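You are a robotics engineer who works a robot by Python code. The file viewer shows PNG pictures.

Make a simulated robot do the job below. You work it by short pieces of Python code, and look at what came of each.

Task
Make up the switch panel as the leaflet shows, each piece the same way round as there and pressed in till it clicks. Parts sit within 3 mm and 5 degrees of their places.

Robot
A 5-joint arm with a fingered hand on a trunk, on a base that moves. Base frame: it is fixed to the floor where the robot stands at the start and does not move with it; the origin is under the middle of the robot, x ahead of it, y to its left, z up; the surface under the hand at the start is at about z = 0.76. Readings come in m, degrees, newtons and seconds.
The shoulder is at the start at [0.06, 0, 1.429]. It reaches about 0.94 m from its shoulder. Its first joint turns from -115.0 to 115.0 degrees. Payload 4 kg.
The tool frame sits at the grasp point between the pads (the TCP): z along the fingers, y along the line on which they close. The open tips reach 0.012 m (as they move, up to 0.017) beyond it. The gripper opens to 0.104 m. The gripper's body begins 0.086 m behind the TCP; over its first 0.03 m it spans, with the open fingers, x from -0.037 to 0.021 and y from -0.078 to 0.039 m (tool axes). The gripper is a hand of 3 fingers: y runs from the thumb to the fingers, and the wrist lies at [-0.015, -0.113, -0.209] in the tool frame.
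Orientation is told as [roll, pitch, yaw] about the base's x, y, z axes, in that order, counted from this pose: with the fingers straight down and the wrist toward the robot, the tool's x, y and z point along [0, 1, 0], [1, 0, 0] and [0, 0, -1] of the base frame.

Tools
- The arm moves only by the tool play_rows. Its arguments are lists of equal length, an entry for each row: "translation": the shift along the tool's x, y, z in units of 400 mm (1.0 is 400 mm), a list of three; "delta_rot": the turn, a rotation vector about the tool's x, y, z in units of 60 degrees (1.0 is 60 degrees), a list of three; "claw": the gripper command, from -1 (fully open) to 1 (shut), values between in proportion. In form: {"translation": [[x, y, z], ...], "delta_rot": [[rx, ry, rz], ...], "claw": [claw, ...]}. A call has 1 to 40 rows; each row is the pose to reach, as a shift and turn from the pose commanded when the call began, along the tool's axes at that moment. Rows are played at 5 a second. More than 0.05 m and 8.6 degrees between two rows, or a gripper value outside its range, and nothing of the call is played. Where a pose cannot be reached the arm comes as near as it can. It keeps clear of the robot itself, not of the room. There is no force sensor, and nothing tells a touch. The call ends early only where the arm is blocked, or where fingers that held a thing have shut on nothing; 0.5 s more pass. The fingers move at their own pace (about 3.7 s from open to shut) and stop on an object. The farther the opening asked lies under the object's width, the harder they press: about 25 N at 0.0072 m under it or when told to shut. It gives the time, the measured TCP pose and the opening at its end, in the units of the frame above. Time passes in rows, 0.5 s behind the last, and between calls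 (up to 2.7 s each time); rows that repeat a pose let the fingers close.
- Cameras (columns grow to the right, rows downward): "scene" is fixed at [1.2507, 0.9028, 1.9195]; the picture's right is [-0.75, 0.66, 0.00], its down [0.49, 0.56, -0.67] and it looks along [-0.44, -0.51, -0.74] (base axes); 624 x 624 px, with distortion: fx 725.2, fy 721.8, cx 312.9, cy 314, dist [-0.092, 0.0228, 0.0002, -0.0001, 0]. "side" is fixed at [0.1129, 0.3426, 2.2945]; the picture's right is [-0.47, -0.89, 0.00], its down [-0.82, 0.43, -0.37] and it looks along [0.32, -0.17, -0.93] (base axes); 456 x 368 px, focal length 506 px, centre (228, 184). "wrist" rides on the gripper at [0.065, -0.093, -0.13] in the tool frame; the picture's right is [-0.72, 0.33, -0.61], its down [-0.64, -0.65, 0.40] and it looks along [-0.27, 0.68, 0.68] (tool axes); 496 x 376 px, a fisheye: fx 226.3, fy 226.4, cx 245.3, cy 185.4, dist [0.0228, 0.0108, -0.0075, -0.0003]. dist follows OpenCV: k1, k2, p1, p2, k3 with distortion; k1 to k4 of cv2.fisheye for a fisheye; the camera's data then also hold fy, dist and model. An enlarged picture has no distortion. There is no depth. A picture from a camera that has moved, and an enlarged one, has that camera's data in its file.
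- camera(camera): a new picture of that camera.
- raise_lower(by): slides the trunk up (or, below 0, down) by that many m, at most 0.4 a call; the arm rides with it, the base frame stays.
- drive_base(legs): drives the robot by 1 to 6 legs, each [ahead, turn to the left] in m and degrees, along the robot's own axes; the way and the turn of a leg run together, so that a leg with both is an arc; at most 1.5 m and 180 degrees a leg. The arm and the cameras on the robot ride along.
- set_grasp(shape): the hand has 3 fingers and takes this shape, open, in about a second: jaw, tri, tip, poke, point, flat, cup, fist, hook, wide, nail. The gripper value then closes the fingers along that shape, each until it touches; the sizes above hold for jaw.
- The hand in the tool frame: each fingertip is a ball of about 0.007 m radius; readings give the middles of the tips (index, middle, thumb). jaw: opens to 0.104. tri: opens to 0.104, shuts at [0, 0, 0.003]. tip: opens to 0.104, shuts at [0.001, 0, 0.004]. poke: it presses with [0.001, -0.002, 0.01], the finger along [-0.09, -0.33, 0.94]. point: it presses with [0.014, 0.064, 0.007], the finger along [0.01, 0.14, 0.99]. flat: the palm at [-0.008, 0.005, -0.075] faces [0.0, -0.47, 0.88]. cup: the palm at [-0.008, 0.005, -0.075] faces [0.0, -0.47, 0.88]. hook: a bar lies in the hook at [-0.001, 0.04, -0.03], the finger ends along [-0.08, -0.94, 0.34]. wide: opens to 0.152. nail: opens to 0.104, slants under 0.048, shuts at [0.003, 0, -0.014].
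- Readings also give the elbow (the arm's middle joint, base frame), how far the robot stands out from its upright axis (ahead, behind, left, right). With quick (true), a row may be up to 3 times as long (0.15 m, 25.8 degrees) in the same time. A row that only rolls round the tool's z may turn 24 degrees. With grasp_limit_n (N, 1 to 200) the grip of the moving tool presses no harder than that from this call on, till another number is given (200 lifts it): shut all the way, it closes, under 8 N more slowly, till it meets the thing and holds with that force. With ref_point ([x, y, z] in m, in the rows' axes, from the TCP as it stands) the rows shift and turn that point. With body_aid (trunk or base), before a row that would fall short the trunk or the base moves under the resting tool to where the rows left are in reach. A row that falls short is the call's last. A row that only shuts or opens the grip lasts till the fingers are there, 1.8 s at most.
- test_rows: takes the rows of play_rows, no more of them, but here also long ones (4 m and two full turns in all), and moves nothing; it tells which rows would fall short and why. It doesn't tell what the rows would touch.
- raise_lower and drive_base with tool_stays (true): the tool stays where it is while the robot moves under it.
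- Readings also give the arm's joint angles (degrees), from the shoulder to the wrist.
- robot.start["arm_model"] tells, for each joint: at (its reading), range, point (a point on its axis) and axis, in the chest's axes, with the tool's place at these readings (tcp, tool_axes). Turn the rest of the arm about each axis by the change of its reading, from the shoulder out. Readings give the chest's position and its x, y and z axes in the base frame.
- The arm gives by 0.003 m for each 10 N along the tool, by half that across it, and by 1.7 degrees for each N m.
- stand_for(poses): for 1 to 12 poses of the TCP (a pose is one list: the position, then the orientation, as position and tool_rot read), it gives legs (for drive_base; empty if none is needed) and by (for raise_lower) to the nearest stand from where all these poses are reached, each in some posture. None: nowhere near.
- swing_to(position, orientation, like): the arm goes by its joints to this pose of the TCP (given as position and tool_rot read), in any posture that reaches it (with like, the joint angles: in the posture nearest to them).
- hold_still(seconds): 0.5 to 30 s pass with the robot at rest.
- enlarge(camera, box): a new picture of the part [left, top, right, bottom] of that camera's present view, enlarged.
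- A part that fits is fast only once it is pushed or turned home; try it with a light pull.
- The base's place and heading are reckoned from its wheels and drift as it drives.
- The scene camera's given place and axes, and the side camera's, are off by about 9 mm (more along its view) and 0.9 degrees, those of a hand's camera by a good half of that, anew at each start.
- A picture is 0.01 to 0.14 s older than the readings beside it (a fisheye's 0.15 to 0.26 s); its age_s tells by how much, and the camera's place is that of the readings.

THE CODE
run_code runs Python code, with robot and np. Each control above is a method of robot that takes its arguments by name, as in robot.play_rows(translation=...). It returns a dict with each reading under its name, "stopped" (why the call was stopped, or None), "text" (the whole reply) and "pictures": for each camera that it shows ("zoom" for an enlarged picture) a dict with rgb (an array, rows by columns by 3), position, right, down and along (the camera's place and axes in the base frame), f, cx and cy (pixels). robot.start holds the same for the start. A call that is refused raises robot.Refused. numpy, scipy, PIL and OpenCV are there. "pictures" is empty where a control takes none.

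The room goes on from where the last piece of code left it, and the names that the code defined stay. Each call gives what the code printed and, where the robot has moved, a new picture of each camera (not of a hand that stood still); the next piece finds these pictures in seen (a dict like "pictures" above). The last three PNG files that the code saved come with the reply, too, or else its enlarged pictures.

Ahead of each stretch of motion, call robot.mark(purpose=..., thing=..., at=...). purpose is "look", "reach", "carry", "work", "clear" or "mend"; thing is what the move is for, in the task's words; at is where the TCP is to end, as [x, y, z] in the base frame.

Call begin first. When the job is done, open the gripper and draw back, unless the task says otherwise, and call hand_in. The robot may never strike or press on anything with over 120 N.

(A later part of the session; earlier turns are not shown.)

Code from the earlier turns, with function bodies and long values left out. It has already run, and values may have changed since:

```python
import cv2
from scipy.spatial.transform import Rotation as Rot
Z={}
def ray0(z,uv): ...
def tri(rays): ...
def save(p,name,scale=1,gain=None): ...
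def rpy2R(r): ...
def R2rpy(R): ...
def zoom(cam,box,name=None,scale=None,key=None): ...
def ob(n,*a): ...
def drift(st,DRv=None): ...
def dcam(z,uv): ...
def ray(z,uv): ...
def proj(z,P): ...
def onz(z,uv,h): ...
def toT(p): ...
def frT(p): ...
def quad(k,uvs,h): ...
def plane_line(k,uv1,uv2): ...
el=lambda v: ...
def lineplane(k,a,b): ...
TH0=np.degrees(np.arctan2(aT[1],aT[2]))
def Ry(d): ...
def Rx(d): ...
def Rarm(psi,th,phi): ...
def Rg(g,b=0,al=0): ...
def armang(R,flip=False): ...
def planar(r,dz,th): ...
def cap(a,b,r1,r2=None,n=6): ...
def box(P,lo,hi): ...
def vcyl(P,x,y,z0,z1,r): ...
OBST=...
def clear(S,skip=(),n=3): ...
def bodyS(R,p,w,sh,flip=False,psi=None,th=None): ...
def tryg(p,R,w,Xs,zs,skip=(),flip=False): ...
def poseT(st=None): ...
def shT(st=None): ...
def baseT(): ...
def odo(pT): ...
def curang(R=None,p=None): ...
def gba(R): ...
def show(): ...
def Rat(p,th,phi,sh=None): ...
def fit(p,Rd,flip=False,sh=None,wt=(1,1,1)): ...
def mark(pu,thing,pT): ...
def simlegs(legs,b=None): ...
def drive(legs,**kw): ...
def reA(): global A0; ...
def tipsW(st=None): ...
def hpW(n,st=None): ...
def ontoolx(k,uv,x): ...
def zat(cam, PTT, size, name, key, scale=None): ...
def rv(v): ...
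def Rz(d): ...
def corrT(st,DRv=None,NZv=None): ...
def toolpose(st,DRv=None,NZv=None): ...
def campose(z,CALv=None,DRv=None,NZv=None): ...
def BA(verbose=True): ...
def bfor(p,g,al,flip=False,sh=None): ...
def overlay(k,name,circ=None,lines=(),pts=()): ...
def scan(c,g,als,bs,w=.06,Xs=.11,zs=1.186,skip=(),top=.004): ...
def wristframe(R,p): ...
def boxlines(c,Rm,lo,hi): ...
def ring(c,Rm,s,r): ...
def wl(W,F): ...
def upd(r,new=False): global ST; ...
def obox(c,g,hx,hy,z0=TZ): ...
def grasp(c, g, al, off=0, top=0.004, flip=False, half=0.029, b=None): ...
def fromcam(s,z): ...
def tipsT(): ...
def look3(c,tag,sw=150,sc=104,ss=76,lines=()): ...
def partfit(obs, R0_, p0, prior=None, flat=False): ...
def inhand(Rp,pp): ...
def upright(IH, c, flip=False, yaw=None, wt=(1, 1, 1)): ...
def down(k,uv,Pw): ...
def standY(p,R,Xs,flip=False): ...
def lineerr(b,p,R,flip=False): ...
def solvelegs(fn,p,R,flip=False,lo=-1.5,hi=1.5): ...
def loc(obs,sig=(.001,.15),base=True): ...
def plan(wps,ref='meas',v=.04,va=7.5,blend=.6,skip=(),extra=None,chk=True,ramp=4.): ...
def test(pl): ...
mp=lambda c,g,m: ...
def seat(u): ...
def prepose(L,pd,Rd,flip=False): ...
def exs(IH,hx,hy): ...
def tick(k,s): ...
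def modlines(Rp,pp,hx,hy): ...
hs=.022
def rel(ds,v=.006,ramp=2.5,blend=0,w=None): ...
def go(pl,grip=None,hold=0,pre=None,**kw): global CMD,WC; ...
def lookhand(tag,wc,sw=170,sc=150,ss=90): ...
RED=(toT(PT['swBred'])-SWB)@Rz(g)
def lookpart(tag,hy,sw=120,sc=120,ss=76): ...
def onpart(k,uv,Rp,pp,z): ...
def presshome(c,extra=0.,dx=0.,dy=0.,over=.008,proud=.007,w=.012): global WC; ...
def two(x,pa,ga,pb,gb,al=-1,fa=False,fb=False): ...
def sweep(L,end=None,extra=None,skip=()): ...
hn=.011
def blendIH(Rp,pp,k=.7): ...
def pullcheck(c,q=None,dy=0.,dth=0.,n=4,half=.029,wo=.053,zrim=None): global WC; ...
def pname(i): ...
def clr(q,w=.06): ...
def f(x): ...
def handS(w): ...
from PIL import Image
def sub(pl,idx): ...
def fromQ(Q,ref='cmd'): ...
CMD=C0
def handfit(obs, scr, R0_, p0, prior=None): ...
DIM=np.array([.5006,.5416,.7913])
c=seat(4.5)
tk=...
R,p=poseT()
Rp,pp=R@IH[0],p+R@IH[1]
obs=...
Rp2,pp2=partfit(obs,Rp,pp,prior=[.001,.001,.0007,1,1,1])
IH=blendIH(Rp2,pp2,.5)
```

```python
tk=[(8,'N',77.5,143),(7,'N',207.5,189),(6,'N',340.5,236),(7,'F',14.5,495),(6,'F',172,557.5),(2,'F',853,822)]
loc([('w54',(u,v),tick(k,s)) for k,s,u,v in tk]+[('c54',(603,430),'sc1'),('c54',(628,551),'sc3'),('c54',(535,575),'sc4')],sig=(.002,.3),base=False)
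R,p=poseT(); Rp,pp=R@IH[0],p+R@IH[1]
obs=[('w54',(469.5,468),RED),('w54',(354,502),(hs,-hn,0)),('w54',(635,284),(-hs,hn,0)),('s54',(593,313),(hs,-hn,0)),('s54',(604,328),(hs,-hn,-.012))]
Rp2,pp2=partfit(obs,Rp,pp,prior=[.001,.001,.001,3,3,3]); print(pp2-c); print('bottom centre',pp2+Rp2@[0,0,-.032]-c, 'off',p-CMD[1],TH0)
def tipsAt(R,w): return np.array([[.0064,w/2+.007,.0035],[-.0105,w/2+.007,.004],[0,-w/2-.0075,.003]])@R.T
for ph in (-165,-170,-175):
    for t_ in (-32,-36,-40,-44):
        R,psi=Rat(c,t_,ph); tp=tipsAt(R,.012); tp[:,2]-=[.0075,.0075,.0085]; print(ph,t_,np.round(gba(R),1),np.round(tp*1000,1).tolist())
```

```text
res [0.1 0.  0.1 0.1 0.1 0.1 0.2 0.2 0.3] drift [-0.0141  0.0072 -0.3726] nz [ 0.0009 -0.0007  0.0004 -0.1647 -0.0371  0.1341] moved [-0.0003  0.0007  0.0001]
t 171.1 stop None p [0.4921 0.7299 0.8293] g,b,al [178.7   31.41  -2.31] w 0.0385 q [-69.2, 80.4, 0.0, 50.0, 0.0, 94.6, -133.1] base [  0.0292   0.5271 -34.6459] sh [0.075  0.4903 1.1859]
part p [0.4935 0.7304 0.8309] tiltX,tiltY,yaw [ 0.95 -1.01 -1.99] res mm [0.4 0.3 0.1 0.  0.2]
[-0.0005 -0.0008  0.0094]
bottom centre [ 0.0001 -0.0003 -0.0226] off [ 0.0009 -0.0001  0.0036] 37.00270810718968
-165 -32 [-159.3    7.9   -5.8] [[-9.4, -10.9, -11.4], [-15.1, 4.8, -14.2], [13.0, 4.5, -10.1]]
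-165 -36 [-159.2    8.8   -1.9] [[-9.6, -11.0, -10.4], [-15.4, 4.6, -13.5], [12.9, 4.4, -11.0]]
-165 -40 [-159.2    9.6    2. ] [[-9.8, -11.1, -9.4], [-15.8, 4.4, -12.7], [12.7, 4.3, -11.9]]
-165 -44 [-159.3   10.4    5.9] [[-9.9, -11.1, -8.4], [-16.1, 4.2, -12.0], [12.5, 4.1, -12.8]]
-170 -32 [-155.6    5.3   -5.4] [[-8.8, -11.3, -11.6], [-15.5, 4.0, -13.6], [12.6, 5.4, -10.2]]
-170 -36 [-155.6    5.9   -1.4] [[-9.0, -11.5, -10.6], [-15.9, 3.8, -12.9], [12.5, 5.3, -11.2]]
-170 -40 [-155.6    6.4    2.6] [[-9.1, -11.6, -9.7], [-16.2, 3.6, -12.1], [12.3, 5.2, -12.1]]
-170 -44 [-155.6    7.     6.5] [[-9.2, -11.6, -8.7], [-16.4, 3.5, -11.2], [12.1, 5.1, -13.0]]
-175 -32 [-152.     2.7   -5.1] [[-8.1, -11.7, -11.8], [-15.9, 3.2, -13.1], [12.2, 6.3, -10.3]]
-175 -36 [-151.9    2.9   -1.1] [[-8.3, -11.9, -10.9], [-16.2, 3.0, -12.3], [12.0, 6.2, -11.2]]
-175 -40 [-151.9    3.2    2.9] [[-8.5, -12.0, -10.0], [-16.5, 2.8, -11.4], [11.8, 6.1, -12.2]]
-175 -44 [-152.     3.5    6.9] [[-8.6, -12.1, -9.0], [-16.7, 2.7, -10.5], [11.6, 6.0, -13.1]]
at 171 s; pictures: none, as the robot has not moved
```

```python
off=poseT()[1]-CMD[1]; thQ,phQ=-45,-165
R,psi=Rat(c,thQ,phQ); tp=tipsAt(R,.012); m=(tp[1]+tp[2])/2
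qA=np.array([c[0]+.002-m[0],c[1]+.002-m[1],c[2]+.0045-(tp[1,2]-.0075)])   # true TCP when touching the seated rocker
print(qA)
_,th,phi=curang(*CMD); WC=.052
OBST['new']=obox(c+[0,0,.014],0,hs,hn)
pl=plan([[*(CMD[1]+[0,-.001,.018]),th,phi,.052],[*(CMD[1]+[0,-.001,.030]),th,phi-6,.052],[*(qA-off+[0,0,.017]),thQ,phQ,.03]],ref='cmd',v=.014,ramp=1.5,blend=.3,chk=False)
for q in pl['Q']:
    R,psi=Rat(q[:3],q[3],q[4]); S,j=bodyS(R,q[:3]+off,q[5],shT(),psi=psi,th=q[3]); print(np.round(q,3),clear(S),np.round(j))
assert test(pl)
mark('work','switch',qA)
go(pl,pre=.052,grip=.012)
look3(c,'55',sw=150,sc=120)
```

```text
[0.4978 0.7291 0.8378]
[   0.491    0.73     0.831  -44.928 -133.21     0.052] [(1, 'new'), (6, 'socket'), (8, 'housing')] [80. 50. 95. 86.]
[   0.491    0.729    0.841  -44.928 -133.613    0.052] [(5, 'new'), (9, 'socket'), (18, 'housing')] [78. 52. 95. 84.]
[   0.491    0.729    0.854  -44.931 -139.118    0.051] [(11, 'new'), (20, 'socket'), (32, 'housing')] [75. 54. 95. 82.]
[   0.493    0.729    0.854  -44.949 -146.451    0.046] [(11, 'new'), (22, 'socket'), (35, 'housing')] [75. 56. 95. 81.]
[   0.494    0.729    0.853  -44.969 -153.837    0.04 ] [(10, 'new'), (21, 'socket'), (35, 'housing')] [74. 56. 95. 81.]
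[   0.496    0.729    0.852  -44.99  -161.261    0.033] [(8, 'new'), (18, 'socket'), (33, 'housing')] [74. 57. 94. 80.]
[   0.497    0.729    0.851  -45.    -165.       0.03 ] [(7, 'new'), (18, 'socket'), (33, 'housing')] [74. 57. 94. 80.]
t 174.8 stop None p [0.4982 0.7297 0.8527] g,b,al [-159.52   10.78    6.64] w 0.01 q [-67.2, 73.5, 0.0, 57.5, 0.0, 93.7, -165.0] base [  0.0292   0.5271 -34.6459] sh [0.075  0.4904 1.1859]
err mm [1.3 0.5 1.5] deg [-0.06 -0.28  0.19]
at 175 s; pictures: scene, wrist, side, a.png, b.png, c.png
```

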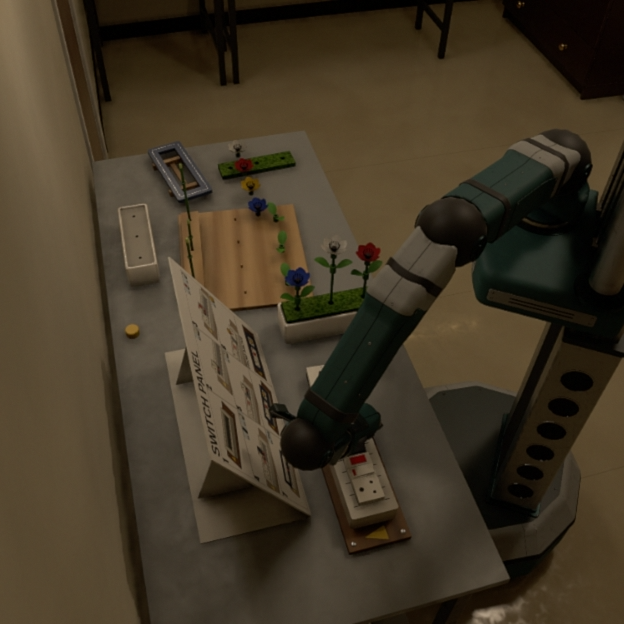

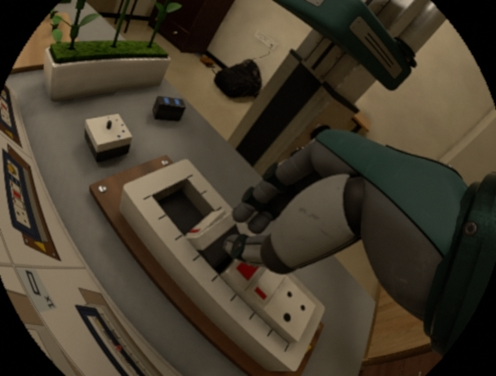

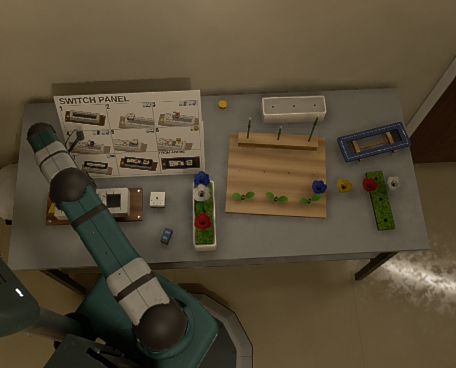

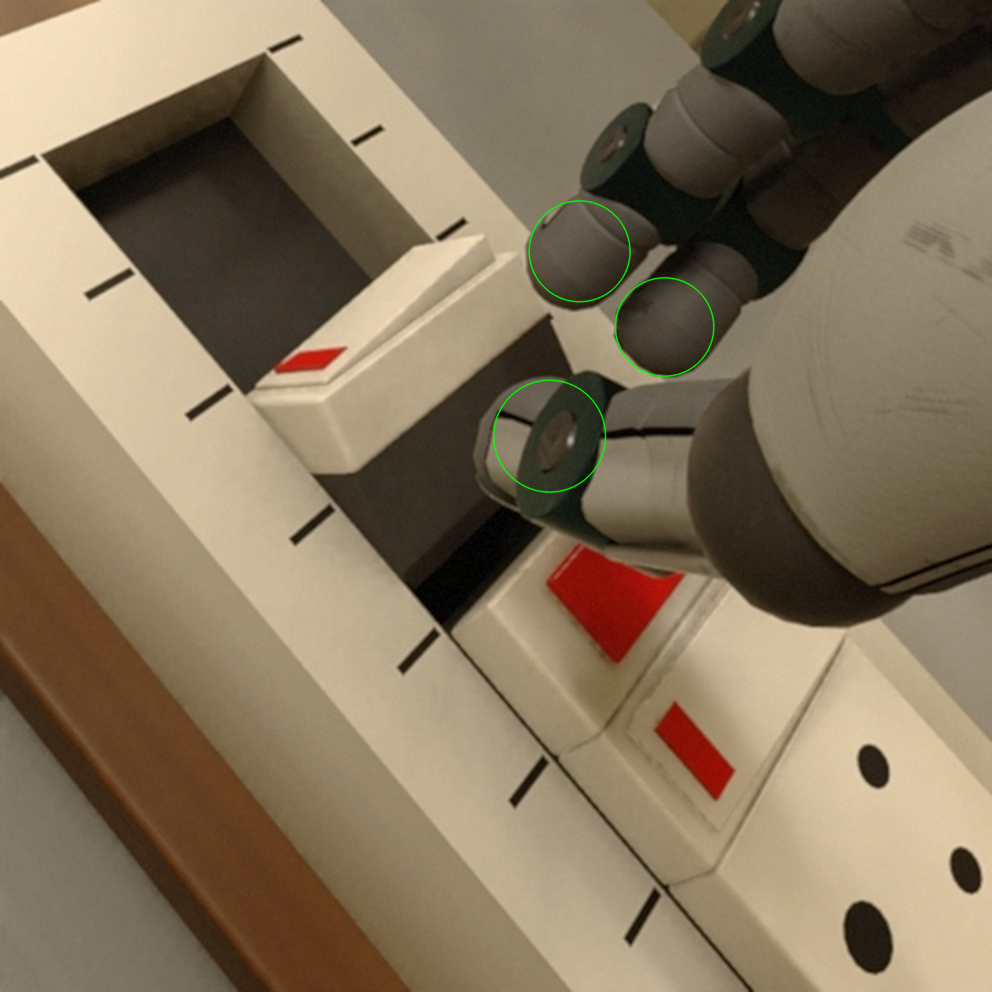

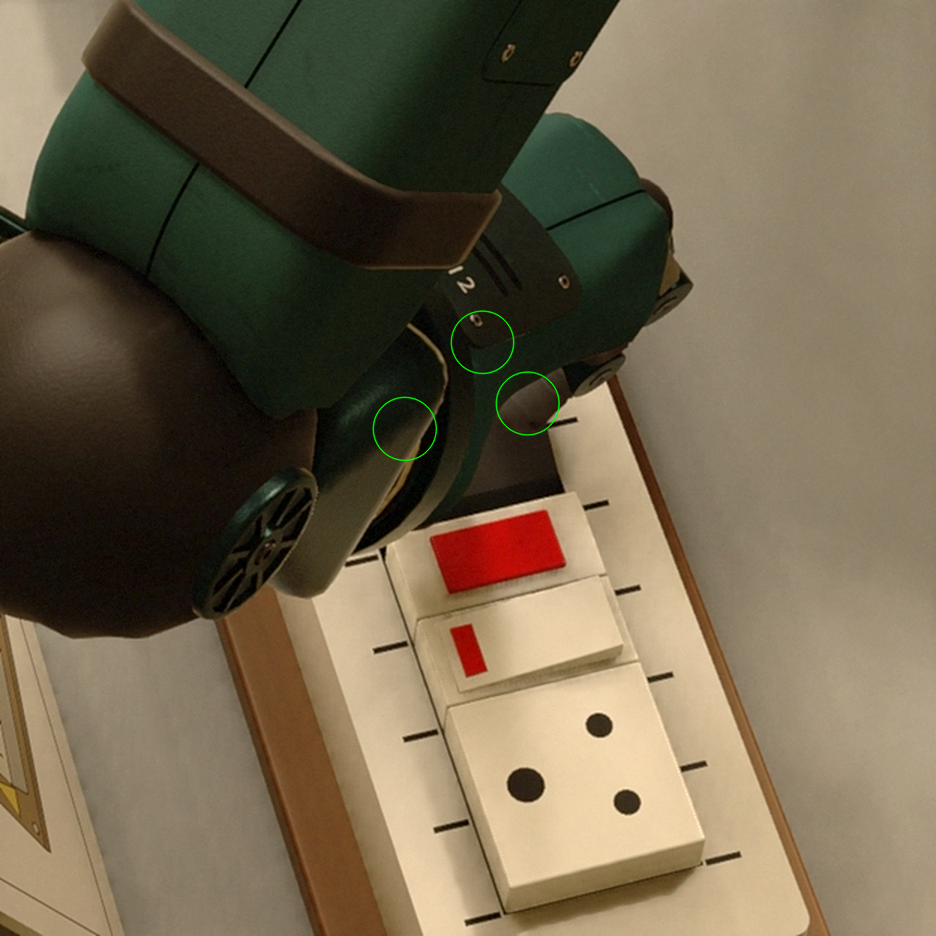

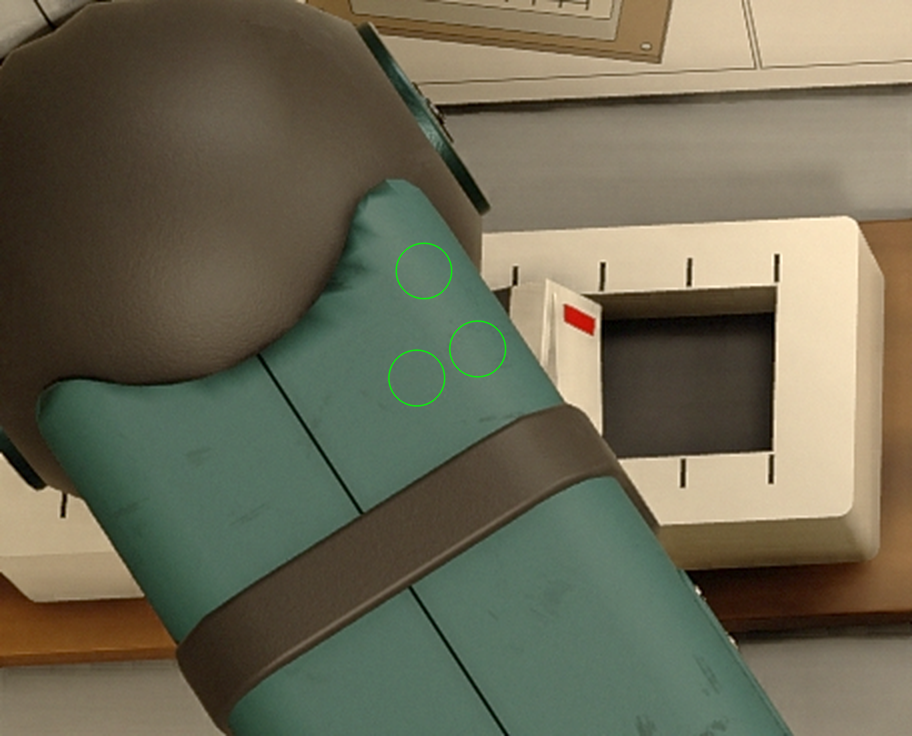

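```python
tk=[(8,'N',285,43.5),(7,'N',367.5,135.5),(6,'N',452,229),(7,'F',109.5,284.5),(6,'F',209,403),(5,'F',313,525),(4,'F',419,651),(3,'F',529,782),(2,'F',643,917)]
loc([('w55',(u,v),tick(k,s)) for k,s,u,v in tk]+[('c55',(563,281),'sc3'),('c55',(476,321),'sc4')],sig=(.002,.3),base=False)
obs=[('w55',(311,360),RED),('w55',(327,394),(hs,hn,0)),('w55',(355,472),(hs,hn,-.012)),('w55',(249,395),(hs,-hn,0)),('w55',(519,253),(-hs,hn,0)),('w55',(551,317),(-hs,hn,-.012)),
('s55',(579,319),RED),('s55',(547,279),(hs,hn,0)),('s55',(512,288),(hs,hn,-.012)),('s55',(603,306),(hs,-hn,0))]
Rt,pt_=partfit(obs,Rx(45),c+[0,-.025,0]); print(pt_-c)
for y,z in((hn,0),(-hn,0),(-hn,-.012),(hn,-.012),(hn,-.032),(-hn,-.032),(0,-.016)): print(y,z,np.round((pt_+Rt@[0,y,z]-c)*1000,1))
zat('wrist',pt_+[0,0,-.008],100,'a.png','w56'); overlay('w56','b.png',None,modlines(Rt,pt_,hs,hn)); zat('scene',pt_,104,'c.png','c56')
```

```text
res [0.  0.  0.1 0.1 0.1 0.1 0.1 0.  0.1 0.2 0.3] drift [-0.0141  0.0072 -0.3726] nz [ 0.0005 -0.0017  0.0003 -0.2007 -0.0418 -0.0013] moved [ 0.0001 -0.0011 -0.0001]
t 174.8 stop None p [0.4982 0.7286 0.8526] g,b,al [-159.66   10.82    6.63] w 0.01 q [-67.2, 73.5, 0.0, 57.5, 0.0, 93.7, -165.0] base [  0.0292   0.5271 -34.6459] sh [0.075  0.4904 1.1859]
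part p [0.4933 0.7042 0.8148] tiltX,tiltY,yaw [63.48 -1.26 -2.39] res mm [0.7 0.4 0.6 1.9 0.7 0.1 0.1 0.2 0.6 0.5]
[-0.0006 -0.027  -0.0068]
0.011 0 [ -0.2 -22.1   3. ]
-0.011 0 [ -1.1 -31.9 -16.7]
-0.011 -0.012 [ -0.8 -21.2 -22. ]
0.011 -0.012 [  0.1 -11.4  -2.3]
0.011 -0.032 [  0.5   6.5 -11.3]
-0.011 -0.032 [ -0.4  -3.3 -30.9]
0 -0.016 [ -0.3 -12.7 -14. ]
at 175 s; pictures: a.png, b.png, c.png
```

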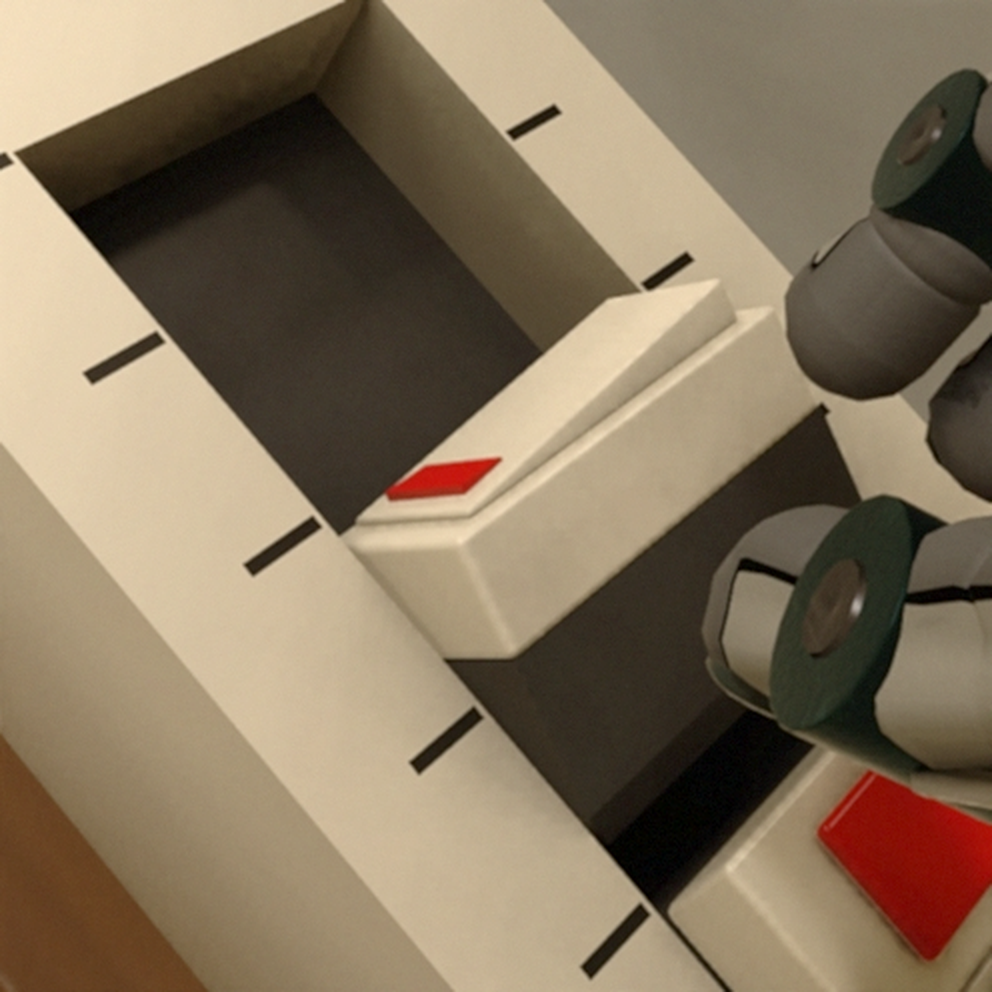

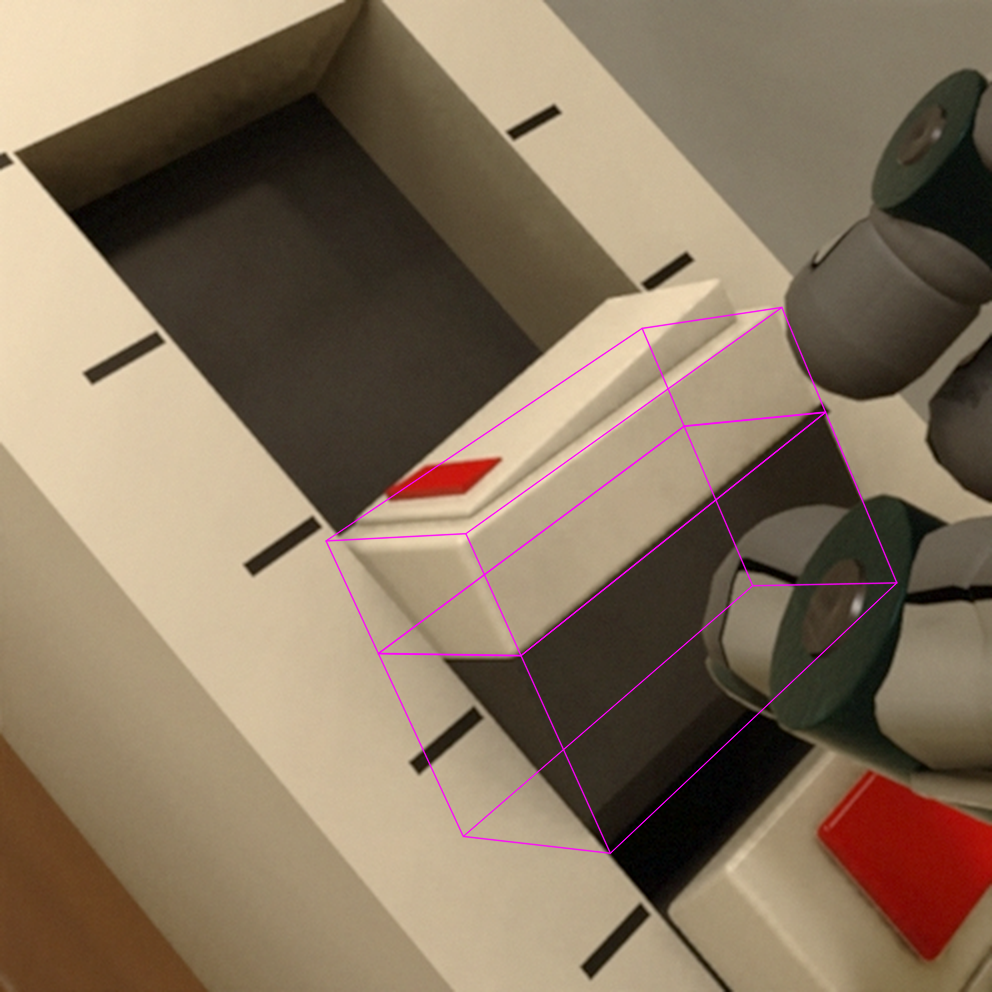

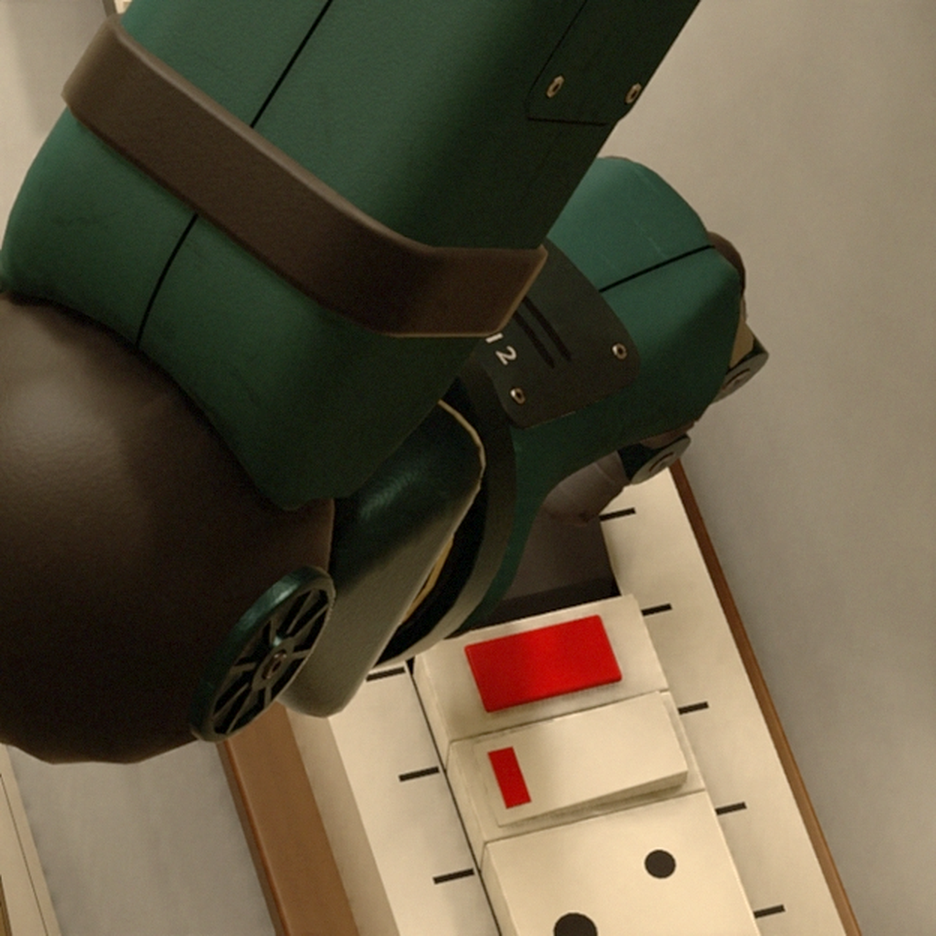

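```python
print([(k,z['st']['time_s']) for k,z in Z.items() if k[0]=='c'])
zat('scene',DIM+[0,0,-.012],40,'a.png','c57'); zat('side',DIM+[0,0,-.012],30,'b.png','s57'); zat('wrist',DIM+[0,0,-.012],70,'c.png','w57')
```

```text
[('c1', 0.0), ('c2', 0.0), ('c3', 0.0), ('c4', 0.0), ('c5', 0.0), ('c6', 0.0), ('c7', 0.0), ('call', 0.0), ('c8', 0.0), ('c10', 3.1), ('c11', 7.2), ('c12', 10.9), ('c13', 11.9), ('c14', 14.2), ('c15', 16.2), ('c16', 17.6), ('c17', 23.2), ('c18', 28.7), ('c19', 36.5), ('c20', 40.0), ('c21', 42.1), ('c22', 48.3), ('c23', 49.3), ('c24', 51.2), ('c25', 57.0), ('c26', 61.1), ('c27', 72.0), ('c28', 74.6), ('c29', 75.6), ('c30', 77.0), ('c31', 87.0), ('c32', 89.4), ('c33', 91.4), ('c34', 96.1), ('c35', 100.6), ('c36', 109.1), ('c37', 112.6), ('c38', 115.0), ('c39', 121.4), ('c40', 123.2), ('c41', 128.0), ('c42', 129.5), ('c43', 131.0), ('c45', 144.3), ('c46', 147.6), ('c47', 149.6), ('c48', 150.7), ('c49', 158.9), ('c49b', 158.9), ('c50', 158.9), ('c50k', 158.9), ('c51', 165.8), ('c51b', 165.8), ('c52', 168.3), ('c53', 169.8), ('c54', 171.1), ('c55', 174.8), ('c56', 174.8)]
at 175 s; pictures: a.png, b.png, c.png
```

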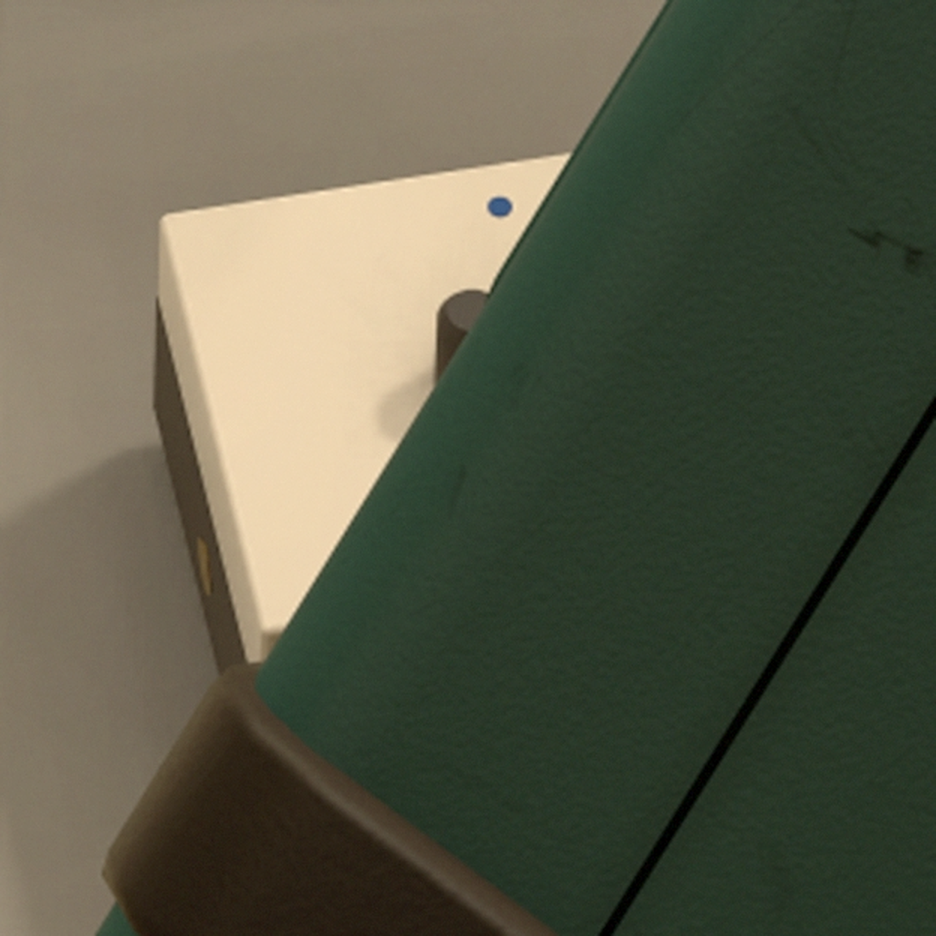

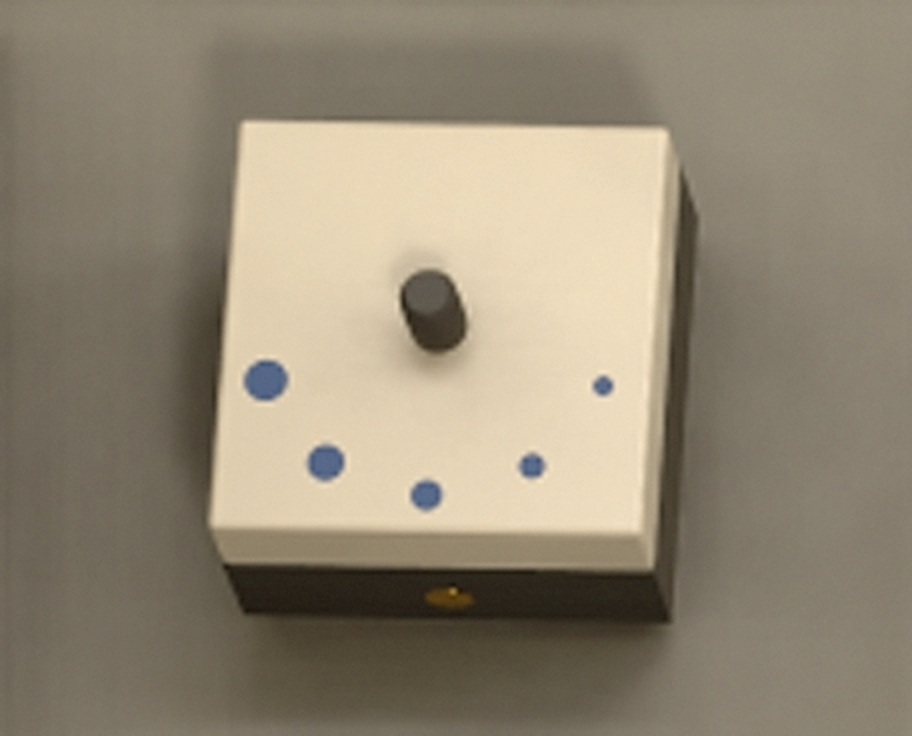

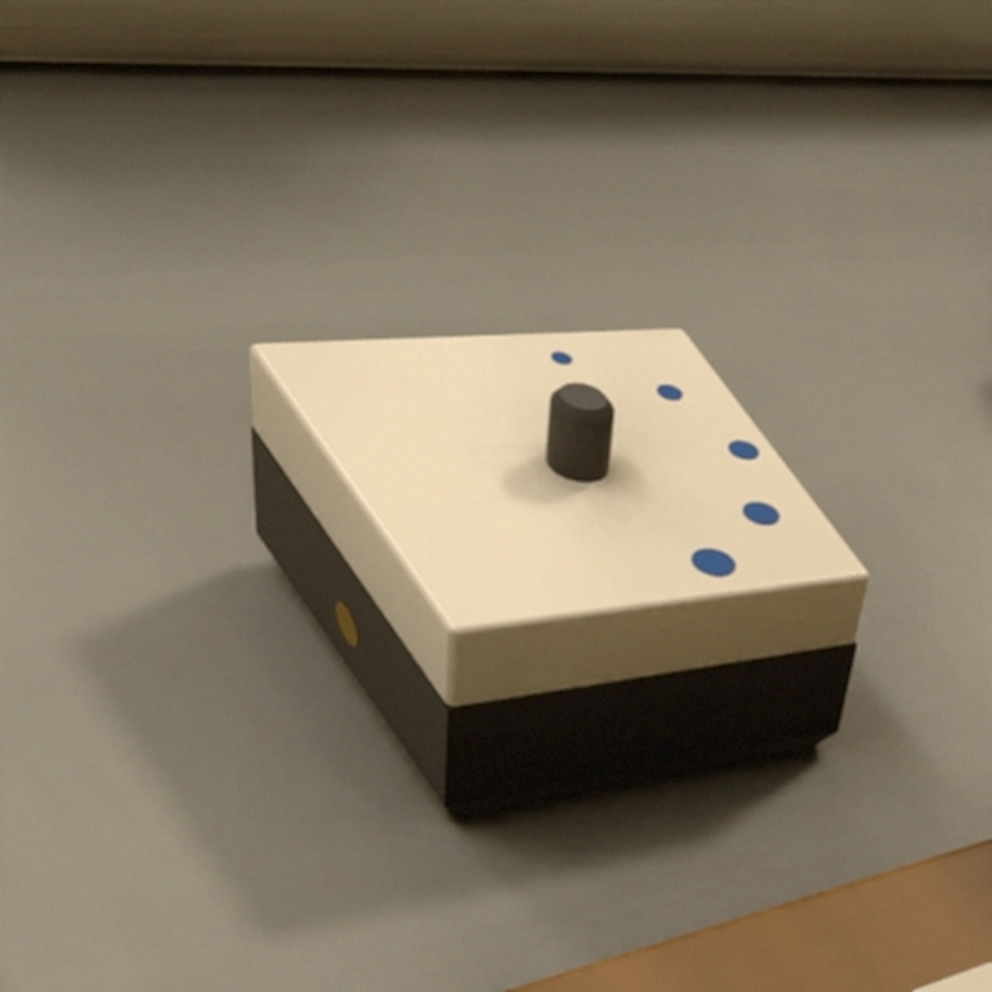

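```python
def sheet(keys,name,n=3,s=496):
    ims=[]
    for k in keys:
        if k not in Z: continue
        im=np.array(save(Z[k],None,1).resize((s,s))).copy(); cv2.putText(im,k+' %.1f'%Z[k]['st']['time_s'],(5,20),0,.7,(0,0,255),2); ims.append(im)
    while len(ims)%n: ims.append(0*ims[0])
    Image.fromarray(np.vstack([np.hstack(ims[i:i+n]) for i in range(0,len(ims),n)])).save(name)
sheet(['c%d'%i for i in (24,25,26,33,34,35)],'a.png'); sheet(['c%d'%i for i in (39,40,41,42,43,45)],'b.png'); sheet(['w%d'%i for i in (33,34,40,41,42,43)],'c.png')
```

```text
at 175 s; pictures: a.png, b.png, c.png
```

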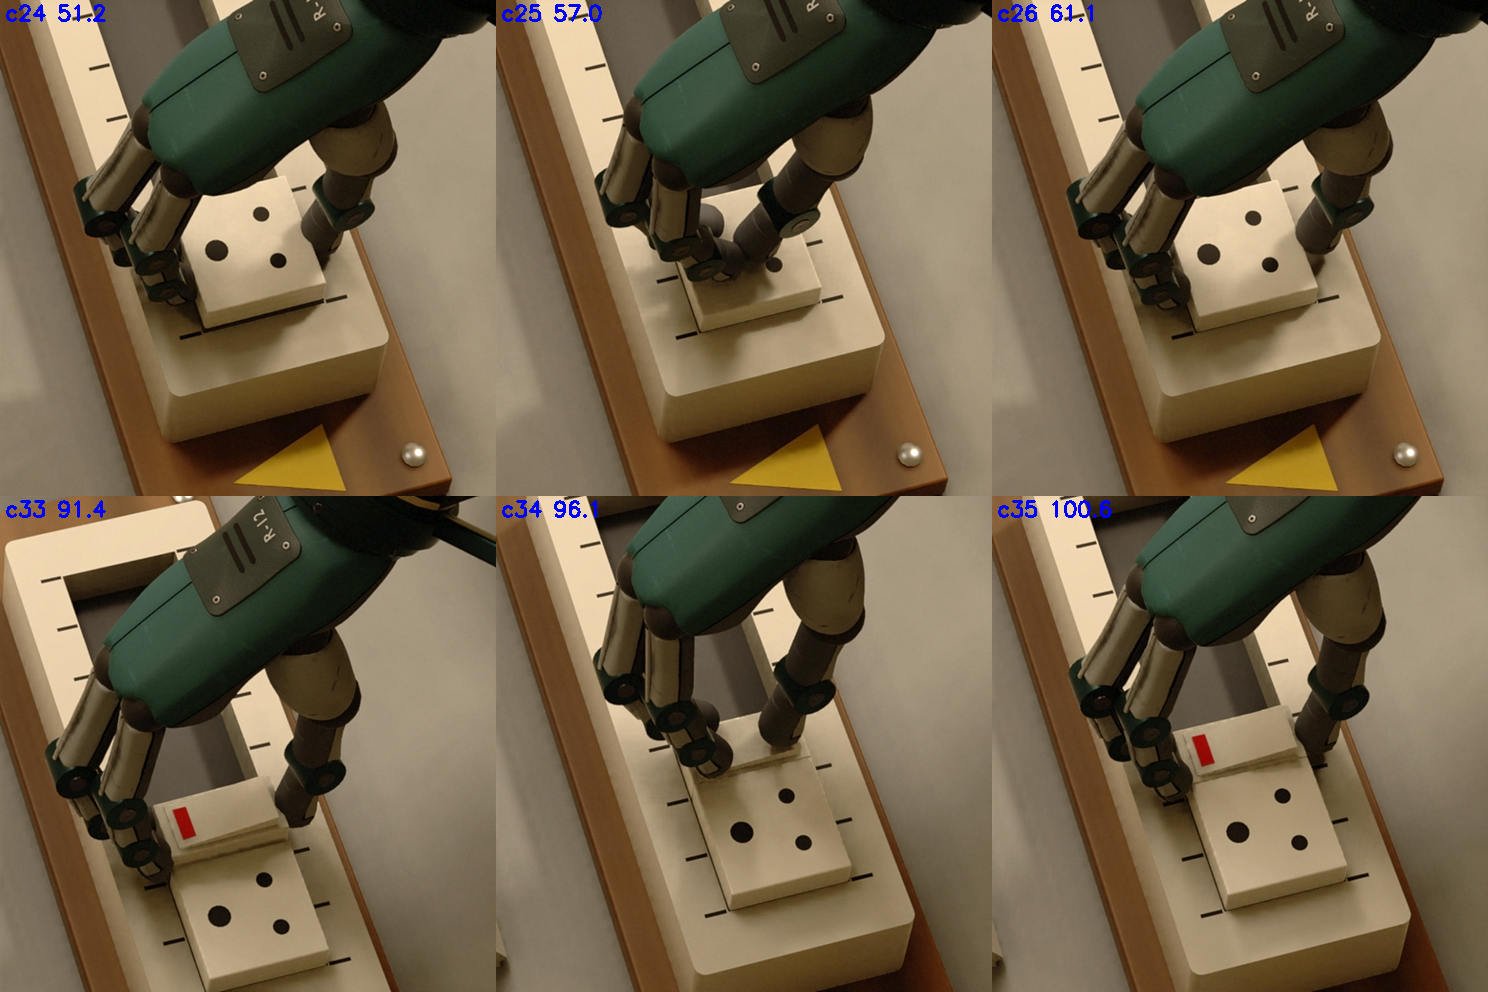

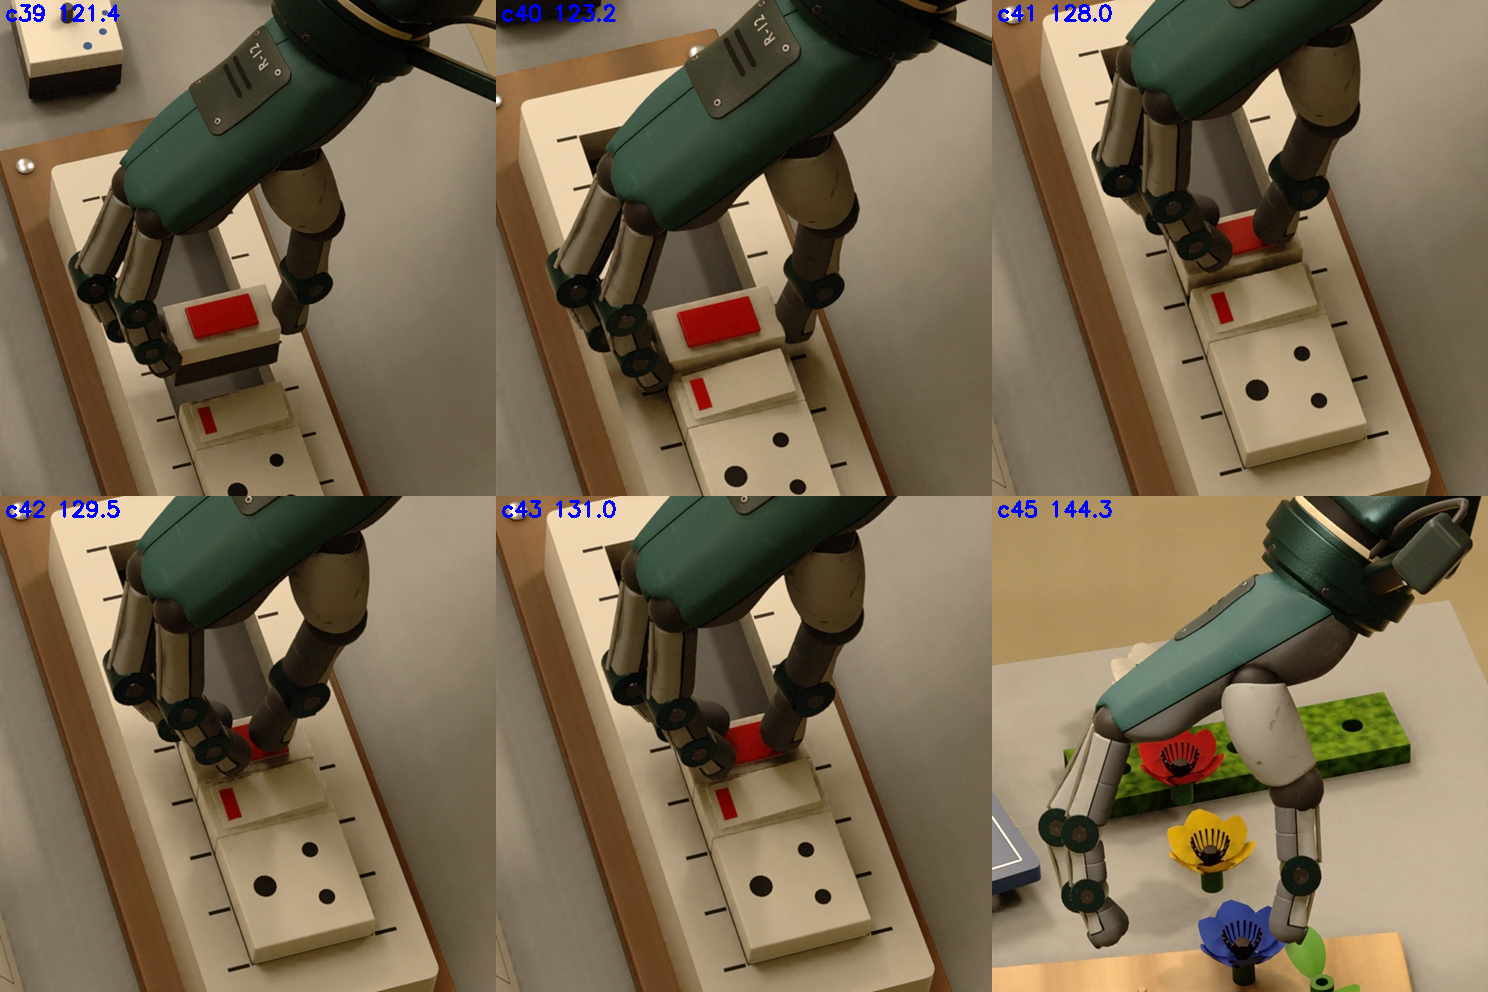

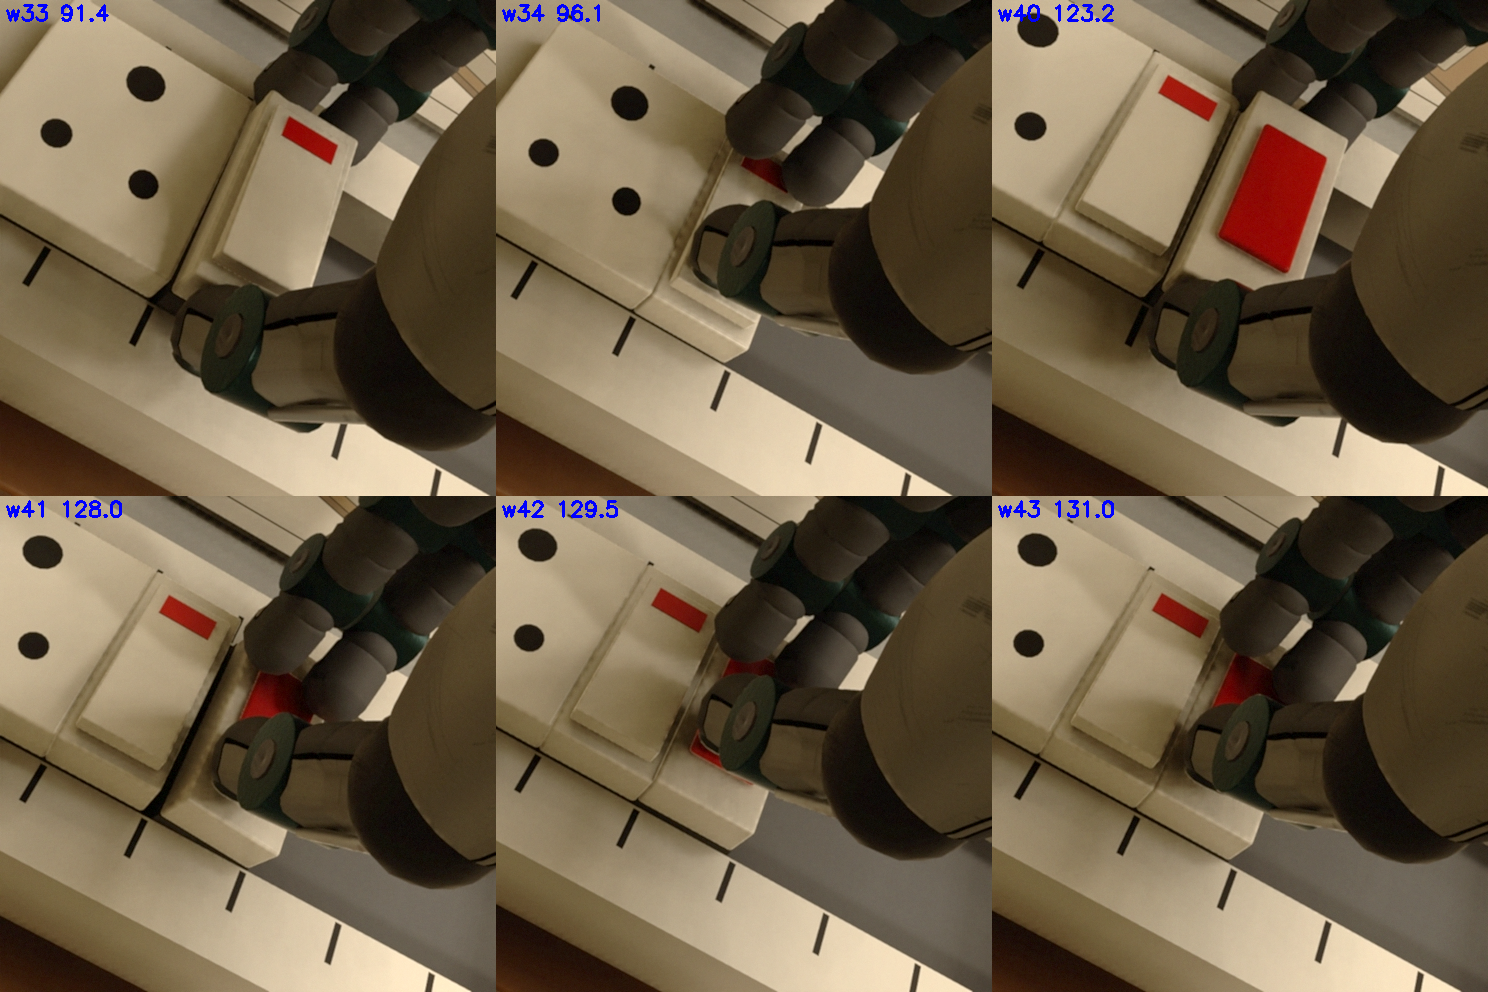

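```python
r=robot.camera(camera='side'); print(r['text'][:200])
upd(robot.hold_still(seconds=.6))
zat('wrist',pt_+[0,0,-.008],100,None,'w58'); overlay('w58','a.png',None,modlines(Rt,pt_,hs,hn)); zat('side',pt_,50,None,'s58'); overlay('s58','b.png',None,modlines(Rt,pt_,hs,hn))
```

```text
taken
t 175.4 stop None p [0.4983 0.7286 0.8526] g,b,al [-159.66   10.82    6.63] w 0.0105 q [-67.2, 73.5, 0.0, 57.5, 0.0, 93.7, -165.0] base [  0.0292   0.5271 -34.6459] sh [0.075  0.4904 1.1859]
at 175 s; pictures: scene, wrist, side, a.png, b.png
```

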